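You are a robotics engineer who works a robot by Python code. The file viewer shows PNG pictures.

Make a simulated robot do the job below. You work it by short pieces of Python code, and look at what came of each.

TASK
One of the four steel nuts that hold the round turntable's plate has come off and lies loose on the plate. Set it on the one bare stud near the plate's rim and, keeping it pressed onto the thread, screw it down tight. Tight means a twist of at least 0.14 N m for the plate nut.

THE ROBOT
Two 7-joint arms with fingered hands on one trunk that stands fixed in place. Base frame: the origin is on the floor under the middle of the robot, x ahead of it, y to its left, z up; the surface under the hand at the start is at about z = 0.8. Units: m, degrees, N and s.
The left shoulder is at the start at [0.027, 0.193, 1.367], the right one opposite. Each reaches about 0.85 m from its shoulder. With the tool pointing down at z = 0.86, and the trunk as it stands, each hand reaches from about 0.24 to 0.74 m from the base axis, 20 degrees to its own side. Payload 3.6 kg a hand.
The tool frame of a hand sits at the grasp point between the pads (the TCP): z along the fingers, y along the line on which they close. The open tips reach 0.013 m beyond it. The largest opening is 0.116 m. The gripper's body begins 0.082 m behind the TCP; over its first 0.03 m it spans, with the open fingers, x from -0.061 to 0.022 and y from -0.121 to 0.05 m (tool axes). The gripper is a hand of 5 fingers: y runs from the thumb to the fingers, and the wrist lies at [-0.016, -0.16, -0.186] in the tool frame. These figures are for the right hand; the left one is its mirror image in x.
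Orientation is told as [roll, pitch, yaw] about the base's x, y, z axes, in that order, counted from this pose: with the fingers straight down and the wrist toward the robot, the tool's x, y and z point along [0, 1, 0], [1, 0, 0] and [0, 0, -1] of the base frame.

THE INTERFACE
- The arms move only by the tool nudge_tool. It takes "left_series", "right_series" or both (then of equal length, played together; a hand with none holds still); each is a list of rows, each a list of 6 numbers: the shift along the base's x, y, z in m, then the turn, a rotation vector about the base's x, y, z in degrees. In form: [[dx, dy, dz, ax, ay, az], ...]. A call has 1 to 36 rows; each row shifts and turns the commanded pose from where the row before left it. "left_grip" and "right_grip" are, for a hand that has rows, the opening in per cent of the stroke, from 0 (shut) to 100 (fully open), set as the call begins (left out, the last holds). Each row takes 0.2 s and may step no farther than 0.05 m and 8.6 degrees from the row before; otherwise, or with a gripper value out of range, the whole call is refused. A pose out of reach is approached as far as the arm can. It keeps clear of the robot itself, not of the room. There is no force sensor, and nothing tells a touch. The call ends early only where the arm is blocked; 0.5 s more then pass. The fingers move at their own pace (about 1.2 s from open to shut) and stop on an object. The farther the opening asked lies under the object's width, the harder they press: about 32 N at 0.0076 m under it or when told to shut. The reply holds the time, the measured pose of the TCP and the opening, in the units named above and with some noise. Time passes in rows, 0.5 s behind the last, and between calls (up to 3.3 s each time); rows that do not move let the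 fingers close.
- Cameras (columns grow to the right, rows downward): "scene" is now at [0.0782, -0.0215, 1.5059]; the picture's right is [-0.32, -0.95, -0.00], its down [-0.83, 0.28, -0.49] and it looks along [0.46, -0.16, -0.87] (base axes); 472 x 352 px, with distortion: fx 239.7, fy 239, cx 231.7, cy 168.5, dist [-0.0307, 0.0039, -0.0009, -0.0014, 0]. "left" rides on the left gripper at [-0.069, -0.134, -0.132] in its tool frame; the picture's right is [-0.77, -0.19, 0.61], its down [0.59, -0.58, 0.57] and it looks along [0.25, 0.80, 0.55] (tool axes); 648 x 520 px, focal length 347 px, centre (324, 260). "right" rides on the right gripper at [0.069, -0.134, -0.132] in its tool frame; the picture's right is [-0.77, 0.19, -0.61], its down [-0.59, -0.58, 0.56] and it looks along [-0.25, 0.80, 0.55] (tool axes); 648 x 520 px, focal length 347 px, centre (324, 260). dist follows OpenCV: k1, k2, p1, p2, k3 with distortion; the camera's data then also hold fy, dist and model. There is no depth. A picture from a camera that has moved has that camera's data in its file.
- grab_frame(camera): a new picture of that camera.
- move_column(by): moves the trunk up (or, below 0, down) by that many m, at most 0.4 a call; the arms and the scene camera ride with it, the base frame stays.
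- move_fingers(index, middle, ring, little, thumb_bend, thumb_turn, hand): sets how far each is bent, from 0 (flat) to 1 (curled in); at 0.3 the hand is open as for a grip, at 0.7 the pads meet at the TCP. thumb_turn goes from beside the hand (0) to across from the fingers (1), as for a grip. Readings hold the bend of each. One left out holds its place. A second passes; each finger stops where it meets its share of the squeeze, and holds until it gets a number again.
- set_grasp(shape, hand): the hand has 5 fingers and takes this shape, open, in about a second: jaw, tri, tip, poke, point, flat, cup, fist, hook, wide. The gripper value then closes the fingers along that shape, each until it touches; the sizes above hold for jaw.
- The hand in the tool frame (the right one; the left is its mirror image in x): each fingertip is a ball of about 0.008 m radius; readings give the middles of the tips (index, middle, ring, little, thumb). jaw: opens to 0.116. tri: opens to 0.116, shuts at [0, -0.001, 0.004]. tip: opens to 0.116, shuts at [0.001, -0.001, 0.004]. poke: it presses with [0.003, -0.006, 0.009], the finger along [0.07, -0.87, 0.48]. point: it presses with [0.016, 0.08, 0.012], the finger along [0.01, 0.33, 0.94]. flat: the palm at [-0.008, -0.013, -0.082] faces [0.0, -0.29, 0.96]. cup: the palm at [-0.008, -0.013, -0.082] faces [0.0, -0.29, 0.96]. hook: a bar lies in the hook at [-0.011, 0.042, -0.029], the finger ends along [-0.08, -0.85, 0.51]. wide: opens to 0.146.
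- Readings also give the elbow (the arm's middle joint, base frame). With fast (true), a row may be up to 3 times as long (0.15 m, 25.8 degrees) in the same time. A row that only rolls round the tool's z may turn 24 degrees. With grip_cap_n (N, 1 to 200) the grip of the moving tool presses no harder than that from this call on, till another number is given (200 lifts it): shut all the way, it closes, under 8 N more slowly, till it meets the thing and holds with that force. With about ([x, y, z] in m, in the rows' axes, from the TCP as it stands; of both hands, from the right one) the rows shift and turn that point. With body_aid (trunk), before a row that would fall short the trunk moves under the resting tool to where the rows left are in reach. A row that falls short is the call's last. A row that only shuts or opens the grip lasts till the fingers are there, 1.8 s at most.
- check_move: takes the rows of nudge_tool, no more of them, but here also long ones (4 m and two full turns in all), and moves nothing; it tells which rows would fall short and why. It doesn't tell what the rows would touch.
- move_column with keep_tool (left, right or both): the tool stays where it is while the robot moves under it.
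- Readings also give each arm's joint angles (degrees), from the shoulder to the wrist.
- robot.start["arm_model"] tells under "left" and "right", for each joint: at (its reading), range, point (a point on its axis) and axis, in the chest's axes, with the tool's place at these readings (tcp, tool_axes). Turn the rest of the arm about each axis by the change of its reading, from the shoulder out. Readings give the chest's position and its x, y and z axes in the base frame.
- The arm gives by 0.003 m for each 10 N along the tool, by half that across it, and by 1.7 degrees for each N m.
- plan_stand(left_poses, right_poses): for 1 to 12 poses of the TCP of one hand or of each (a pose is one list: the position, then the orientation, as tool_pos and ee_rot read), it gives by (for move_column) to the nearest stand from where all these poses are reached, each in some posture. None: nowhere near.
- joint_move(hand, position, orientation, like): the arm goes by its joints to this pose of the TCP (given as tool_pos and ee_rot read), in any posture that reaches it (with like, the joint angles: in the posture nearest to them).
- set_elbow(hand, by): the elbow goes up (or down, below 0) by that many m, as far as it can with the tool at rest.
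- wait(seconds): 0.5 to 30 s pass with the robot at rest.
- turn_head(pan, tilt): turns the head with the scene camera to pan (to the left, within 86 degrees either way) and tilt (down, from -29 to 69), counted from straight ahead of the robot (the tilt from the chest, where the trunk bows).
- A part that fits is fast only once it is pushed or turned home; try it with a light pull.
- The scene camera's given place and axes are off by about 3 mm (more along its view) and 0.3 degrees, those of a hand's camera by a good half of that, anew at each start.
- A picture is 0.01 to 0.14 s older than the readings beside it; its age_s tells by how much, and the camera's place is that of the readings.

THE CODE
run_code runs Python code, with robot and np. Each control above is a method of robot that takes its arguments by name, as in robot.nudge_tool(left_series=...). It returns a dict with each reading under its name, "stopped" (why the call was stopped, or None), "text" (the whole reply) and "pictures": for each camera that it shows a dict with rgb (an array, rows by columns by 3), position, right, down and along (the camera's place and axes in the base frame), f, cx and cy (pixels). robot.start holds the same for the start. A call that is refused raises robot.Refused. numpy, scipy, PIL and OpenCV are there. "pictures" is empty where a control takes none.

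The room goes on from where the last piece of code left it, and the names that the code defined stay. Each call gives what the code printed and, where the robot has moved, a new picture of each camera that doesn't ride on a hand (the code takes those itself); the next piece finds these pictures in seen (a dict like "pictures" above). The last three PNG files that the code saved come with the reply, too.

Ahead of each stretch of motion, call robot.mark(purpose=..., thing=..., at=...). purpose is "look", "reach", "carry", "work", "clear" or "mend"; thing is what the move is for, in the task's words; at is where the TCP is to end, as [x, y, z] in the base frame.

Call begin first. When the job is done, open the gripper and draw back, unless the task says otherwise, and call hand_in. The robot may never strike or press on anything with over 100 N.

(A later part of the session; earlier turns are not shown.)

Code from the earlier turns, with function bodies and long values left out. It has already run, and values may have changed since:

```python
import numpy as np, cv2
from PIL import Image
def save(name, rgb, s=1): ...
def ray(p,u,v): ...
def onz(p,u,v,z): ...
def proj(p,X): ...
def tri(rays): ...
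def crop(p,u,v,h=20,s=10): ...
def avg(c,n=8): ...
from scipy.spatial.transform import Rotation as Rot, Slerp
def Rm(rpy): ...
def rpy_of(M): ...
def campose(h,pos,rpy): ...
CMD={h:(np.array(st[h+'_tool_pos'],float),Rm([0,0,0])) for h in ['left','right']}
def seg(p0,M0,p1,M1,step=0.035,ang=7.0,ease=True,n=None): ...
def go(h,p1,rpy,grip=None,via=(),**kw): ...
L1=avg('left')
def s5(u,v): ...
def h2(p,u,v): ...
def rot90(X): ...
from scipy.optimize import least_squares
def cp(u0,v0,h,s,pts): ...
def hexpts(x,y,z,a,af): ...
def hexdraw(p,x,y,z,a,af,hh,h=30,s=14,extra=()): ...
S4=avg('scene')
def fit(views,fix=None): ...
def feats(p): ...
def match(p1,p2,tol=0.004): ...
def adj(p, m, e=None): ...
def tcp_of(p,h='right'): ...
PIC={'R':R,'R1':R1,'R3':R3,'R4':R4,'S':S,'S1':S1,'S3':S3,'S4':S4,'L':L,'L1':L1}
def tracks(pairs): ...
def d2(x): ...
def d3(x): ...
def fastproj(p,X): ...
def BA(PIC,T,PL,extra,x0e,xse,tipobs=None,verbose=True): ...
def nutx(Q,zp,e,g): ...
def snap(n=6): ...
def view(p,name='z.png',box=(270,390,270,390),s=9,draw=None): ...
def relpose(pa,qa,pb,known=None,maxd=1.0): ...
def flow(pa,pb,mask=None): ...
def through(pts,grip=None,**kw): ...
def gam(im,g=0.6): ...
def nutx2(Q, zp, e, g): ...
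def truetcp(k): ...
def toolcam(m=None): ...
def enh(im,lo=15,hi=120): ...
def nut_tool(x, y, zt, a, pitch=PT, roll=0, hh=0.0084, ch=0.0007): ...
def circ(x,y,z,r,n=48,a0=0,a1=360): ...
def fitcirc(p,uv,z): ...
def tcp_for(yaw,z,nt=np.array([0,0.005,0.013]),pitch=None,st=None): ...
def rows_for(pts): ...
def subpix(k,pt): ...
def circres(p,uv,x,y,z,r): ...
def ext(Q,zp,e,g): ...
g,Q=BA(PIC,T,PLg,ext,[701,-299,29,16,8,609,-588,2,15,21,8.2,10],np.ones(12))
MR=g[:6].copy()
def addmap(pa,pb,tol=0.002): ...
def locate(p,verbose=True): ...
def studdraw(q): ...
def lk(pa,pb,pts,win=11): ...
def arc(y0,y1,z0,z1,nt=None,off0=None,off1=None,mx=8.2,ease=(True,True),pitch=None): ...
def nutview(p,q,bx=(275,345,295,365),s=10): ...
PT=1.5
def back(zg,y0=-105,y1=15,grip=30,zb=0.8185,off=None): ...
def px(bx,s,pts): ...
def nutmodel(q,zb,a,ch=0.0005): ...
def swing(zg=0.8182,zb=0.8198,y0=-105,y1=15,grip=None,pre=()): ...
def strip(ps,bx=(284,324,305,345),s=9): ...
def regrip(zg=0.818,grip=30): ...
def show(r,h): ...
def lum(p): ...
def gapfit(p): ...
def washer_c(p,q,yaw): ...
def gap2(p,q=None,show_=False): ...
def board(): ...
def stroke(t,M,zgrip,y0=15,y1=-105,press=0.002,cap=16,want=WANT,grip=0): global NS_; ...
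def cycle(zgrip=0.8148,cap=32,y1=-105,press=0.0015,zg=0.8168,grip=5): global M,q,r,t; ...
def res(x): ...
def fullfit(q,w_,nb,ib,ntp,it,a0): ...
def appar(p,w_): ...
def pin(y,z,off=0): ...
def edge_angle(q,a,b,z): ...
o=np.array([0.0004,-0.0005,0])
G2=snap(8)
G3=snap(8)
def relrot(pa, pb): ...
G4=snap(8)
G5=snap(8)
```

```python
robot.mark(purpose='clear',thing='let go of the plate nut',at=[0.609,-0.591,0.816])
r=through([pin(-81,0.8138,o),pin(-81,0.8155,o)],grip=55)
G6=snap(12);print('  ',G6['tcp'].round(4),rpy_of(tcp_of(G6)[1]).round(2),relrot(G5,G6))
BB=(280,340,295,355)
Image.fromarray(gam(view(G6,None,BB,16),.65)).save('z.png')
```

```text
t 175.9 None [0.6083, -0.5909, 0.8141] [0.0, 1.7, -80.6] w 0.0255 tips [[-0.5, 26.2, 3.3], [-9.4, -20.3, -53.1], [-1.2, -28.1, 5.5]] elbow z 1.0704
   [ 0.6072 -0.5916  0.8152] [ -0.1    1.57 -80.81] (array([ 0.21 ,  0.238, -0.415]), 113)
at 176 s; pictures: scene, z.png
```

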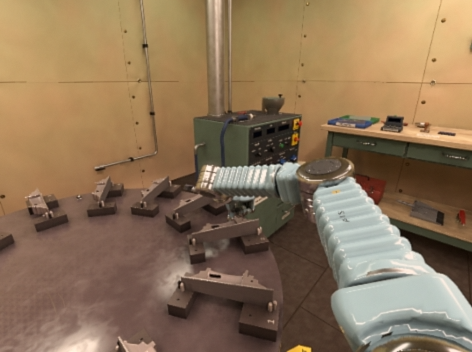

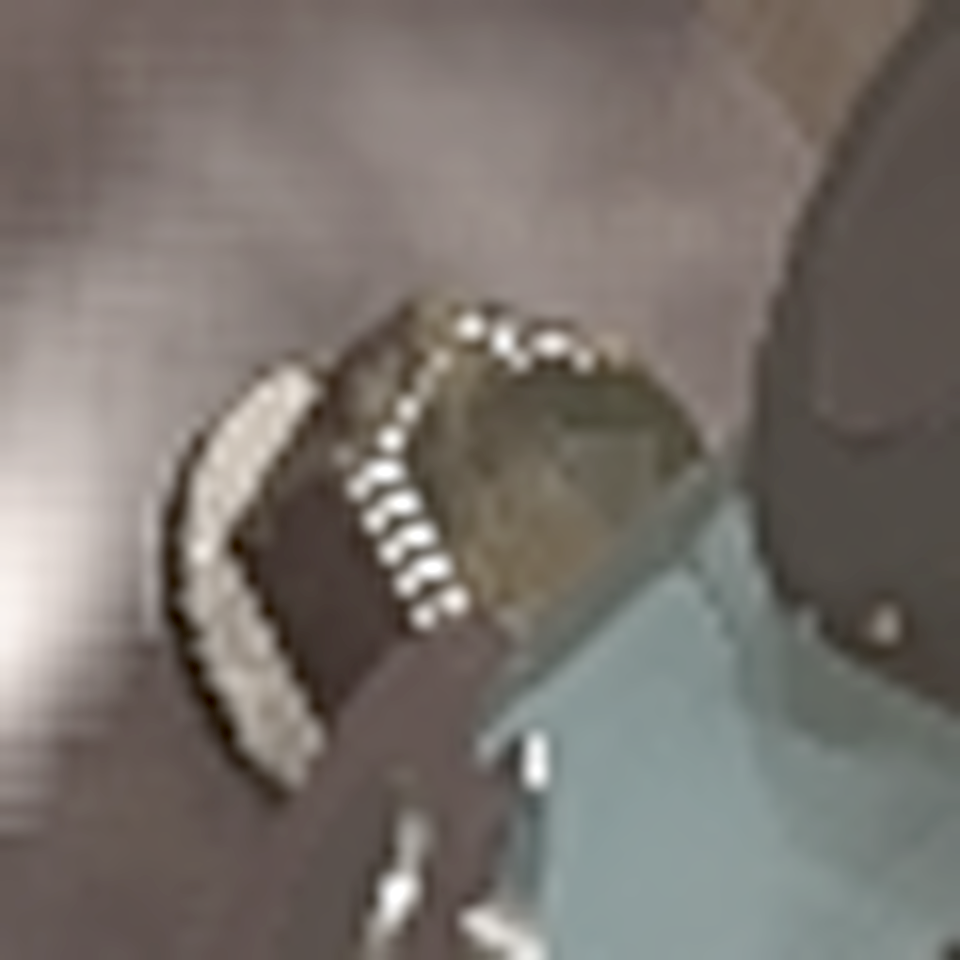

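```python
qq=adj(G6,MR)
print('flat normals',edge_angle(qq,*px(BB,16,[(232,552),(318,722)]),0.803),edge_angle(qq,*px(BB,16,[(318,400),(232,538)]),0.803))
# factory nuts: overlay of washer rim and of the top corner level found on my nut (8.6 mm over the washer), tip at 13.2
rays=[]
tl=[]
for k in ['R4','R5','R6','R12']:
    u,v=proj(Q[k],[1.178,-0.287,0.807]);tl.append(gam(crop(PIC[k],u,v,10,18),.8))
    print(k,u.round(2),v.round(2),(proj(Q[k],[1.178,-0.287,0.808])-[u,v]).round(3))
u,v=proj(Q['L1'],[0.3098,-0.0092,0.806]);print('L1',u,v,(proj(Q['L1'],[0.3098,-0.0092,0.807])-[u,v]).round(3))
u2,v2=proj(Q['S4'],[0.3098,-0.0092,0.806]);print('S4',u2,v2,(proj(Q['S4'],[0.3098,-0.0092,0.807])-[u2,v2]).round(3))
Image.fromarray(np.vstack([np.hstack(tl),np.hstack([gam(crop(L1,u,v,15,24),.7),gam(crop(S4,u2,v2,15,24),.8)])])).save('z.png');uL,vL=u,v
```

```text
flat normals -59.59574567642113 -0.7044037444916285
R4 350.0 127.1 [ 0.377 -0.454]
R5 364.02 111.38 [ 0.404 -0.488]
R6 363.91 111.98 [ 0.403 -0.488]
R12 394.11 136.29 [ 0.415 -0.441]
L1 520.6582989116494 195.66431044026893 [-0.239 -0.534]
S4 197.951434101291 209.0965877949827 [-0.077 -0.208]
at 176 s; pictures: z.png
```

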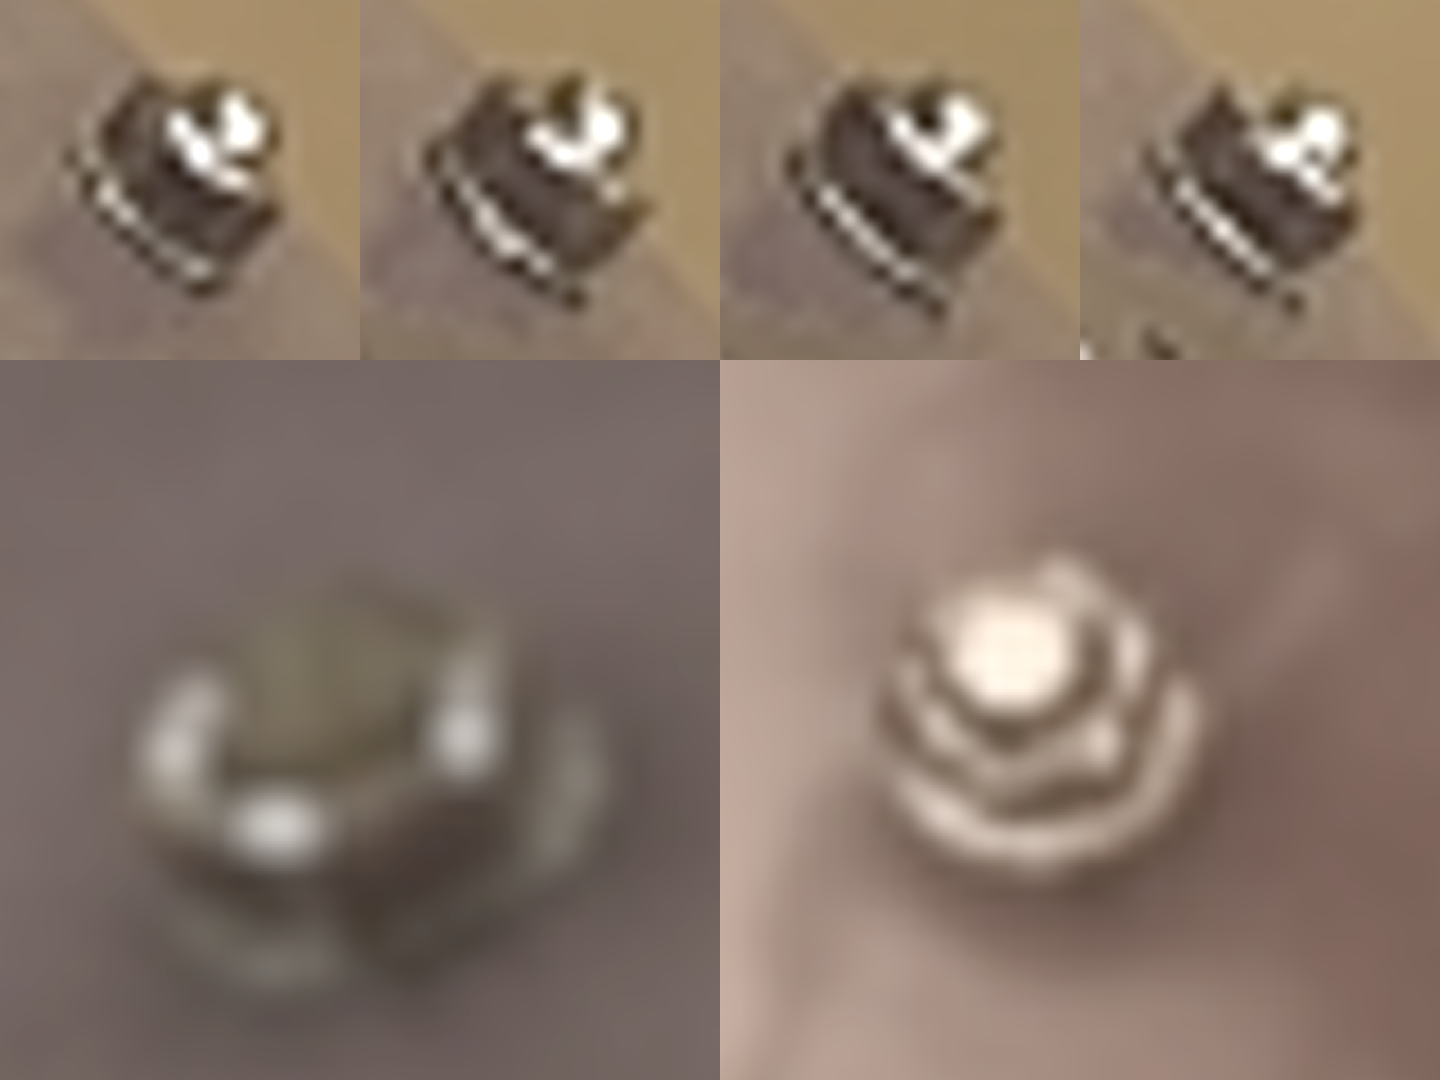

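```python
robot.mark(purpose='clear',thing='hand away from the tightened plate nut',at=[0.56,-0.52,0.98])
p0=CMD['right'][0]
pts=[([p0[0],p0[1],z],[0,PT,-81]) for z in [0.822,0.84,0.868,0.90]]+[([0.604,-0.583,0.93],[0,1,-78]),([0.592,-0.565,0.955],[0,0.5,-72]),([0.577,-0.543,0.972],[0,0,-65]),([0.565,-0.527,0.979],[0,0,-59]),([0.56,-0.52,0.98],[0,0,-56])]
r=through(pts,grip=100,grip_cap_n=200)
F1=snap(10);SF=avg('scene');LF=avg('left')
u,v=proj(adj(F1,MR),[0.610,-0.589,0.807])
save('a.png',F1['rgb'],2);Image.fromarray(gam(crop(F1,u,v,24,16),.7)).save('z.png');save('b.png',SF['rgb'],3)
# has the turntable stayed put? fixture corners seen now against their places from the start
for nm,X in [('block3 inner',[0.6952,-0.4219,0.80]),('block3 outer',[0.6842,-0.6355,0.80]),('far nut',[1.178,-0.287,0.807])]:
    print(nm,(proj(adj(F1,MR),X)*2).round(),(proj(adj(SF,g[6:12]),X)*3).round())
```

```text
t 178.5 None [0.558, -0.5191, 0.9784] [-0.3, -0.1, -56.1] w 0.1068 tips [[0.0, 65.8, 3.9], [-9.2, -21.3, -42.6], [0.0, -67.4, 3.9]] elbow z 1.1386
block3 inner [ -8. 638.] [544. 697.]
block3 outer [469. 552.] [692. 623.]
far nut [-901. -382.] [238. 591.]
at 189 s; pictures: scene, a.png, z.png, b.png
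```

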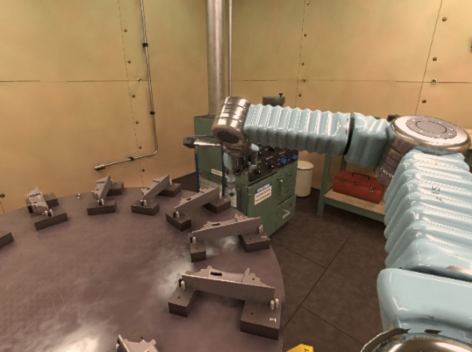

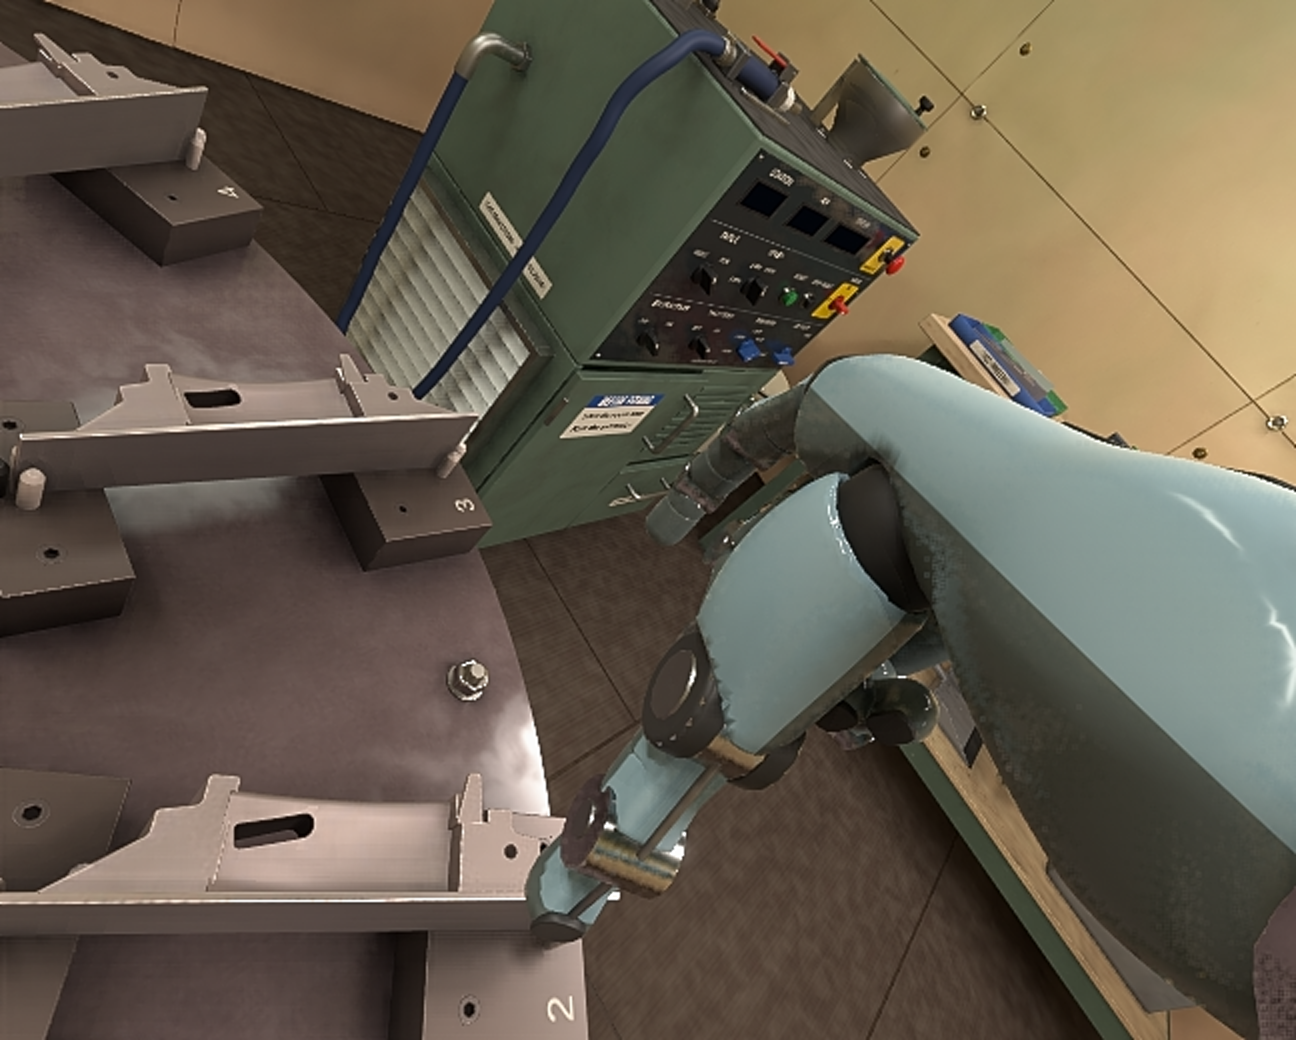

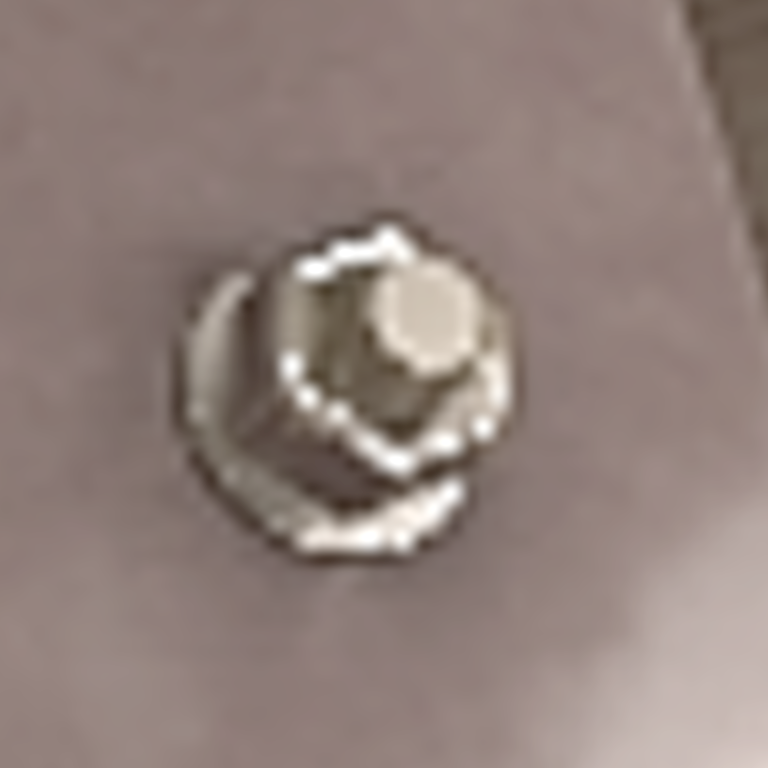

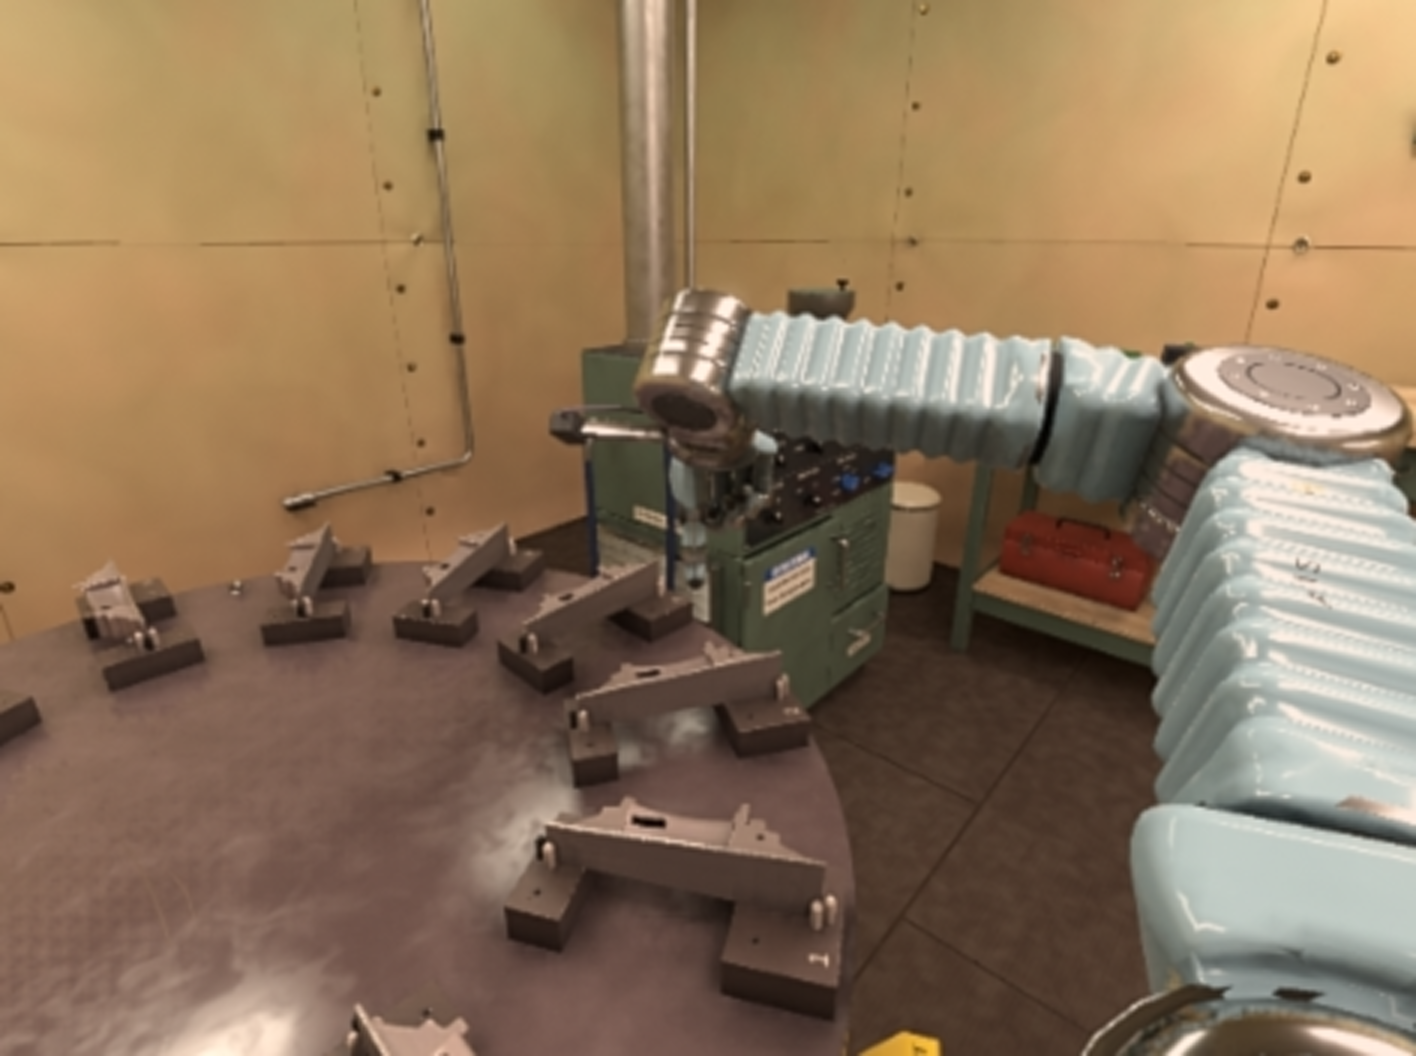

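Request:
hand_in()

```text
Handed in.
```

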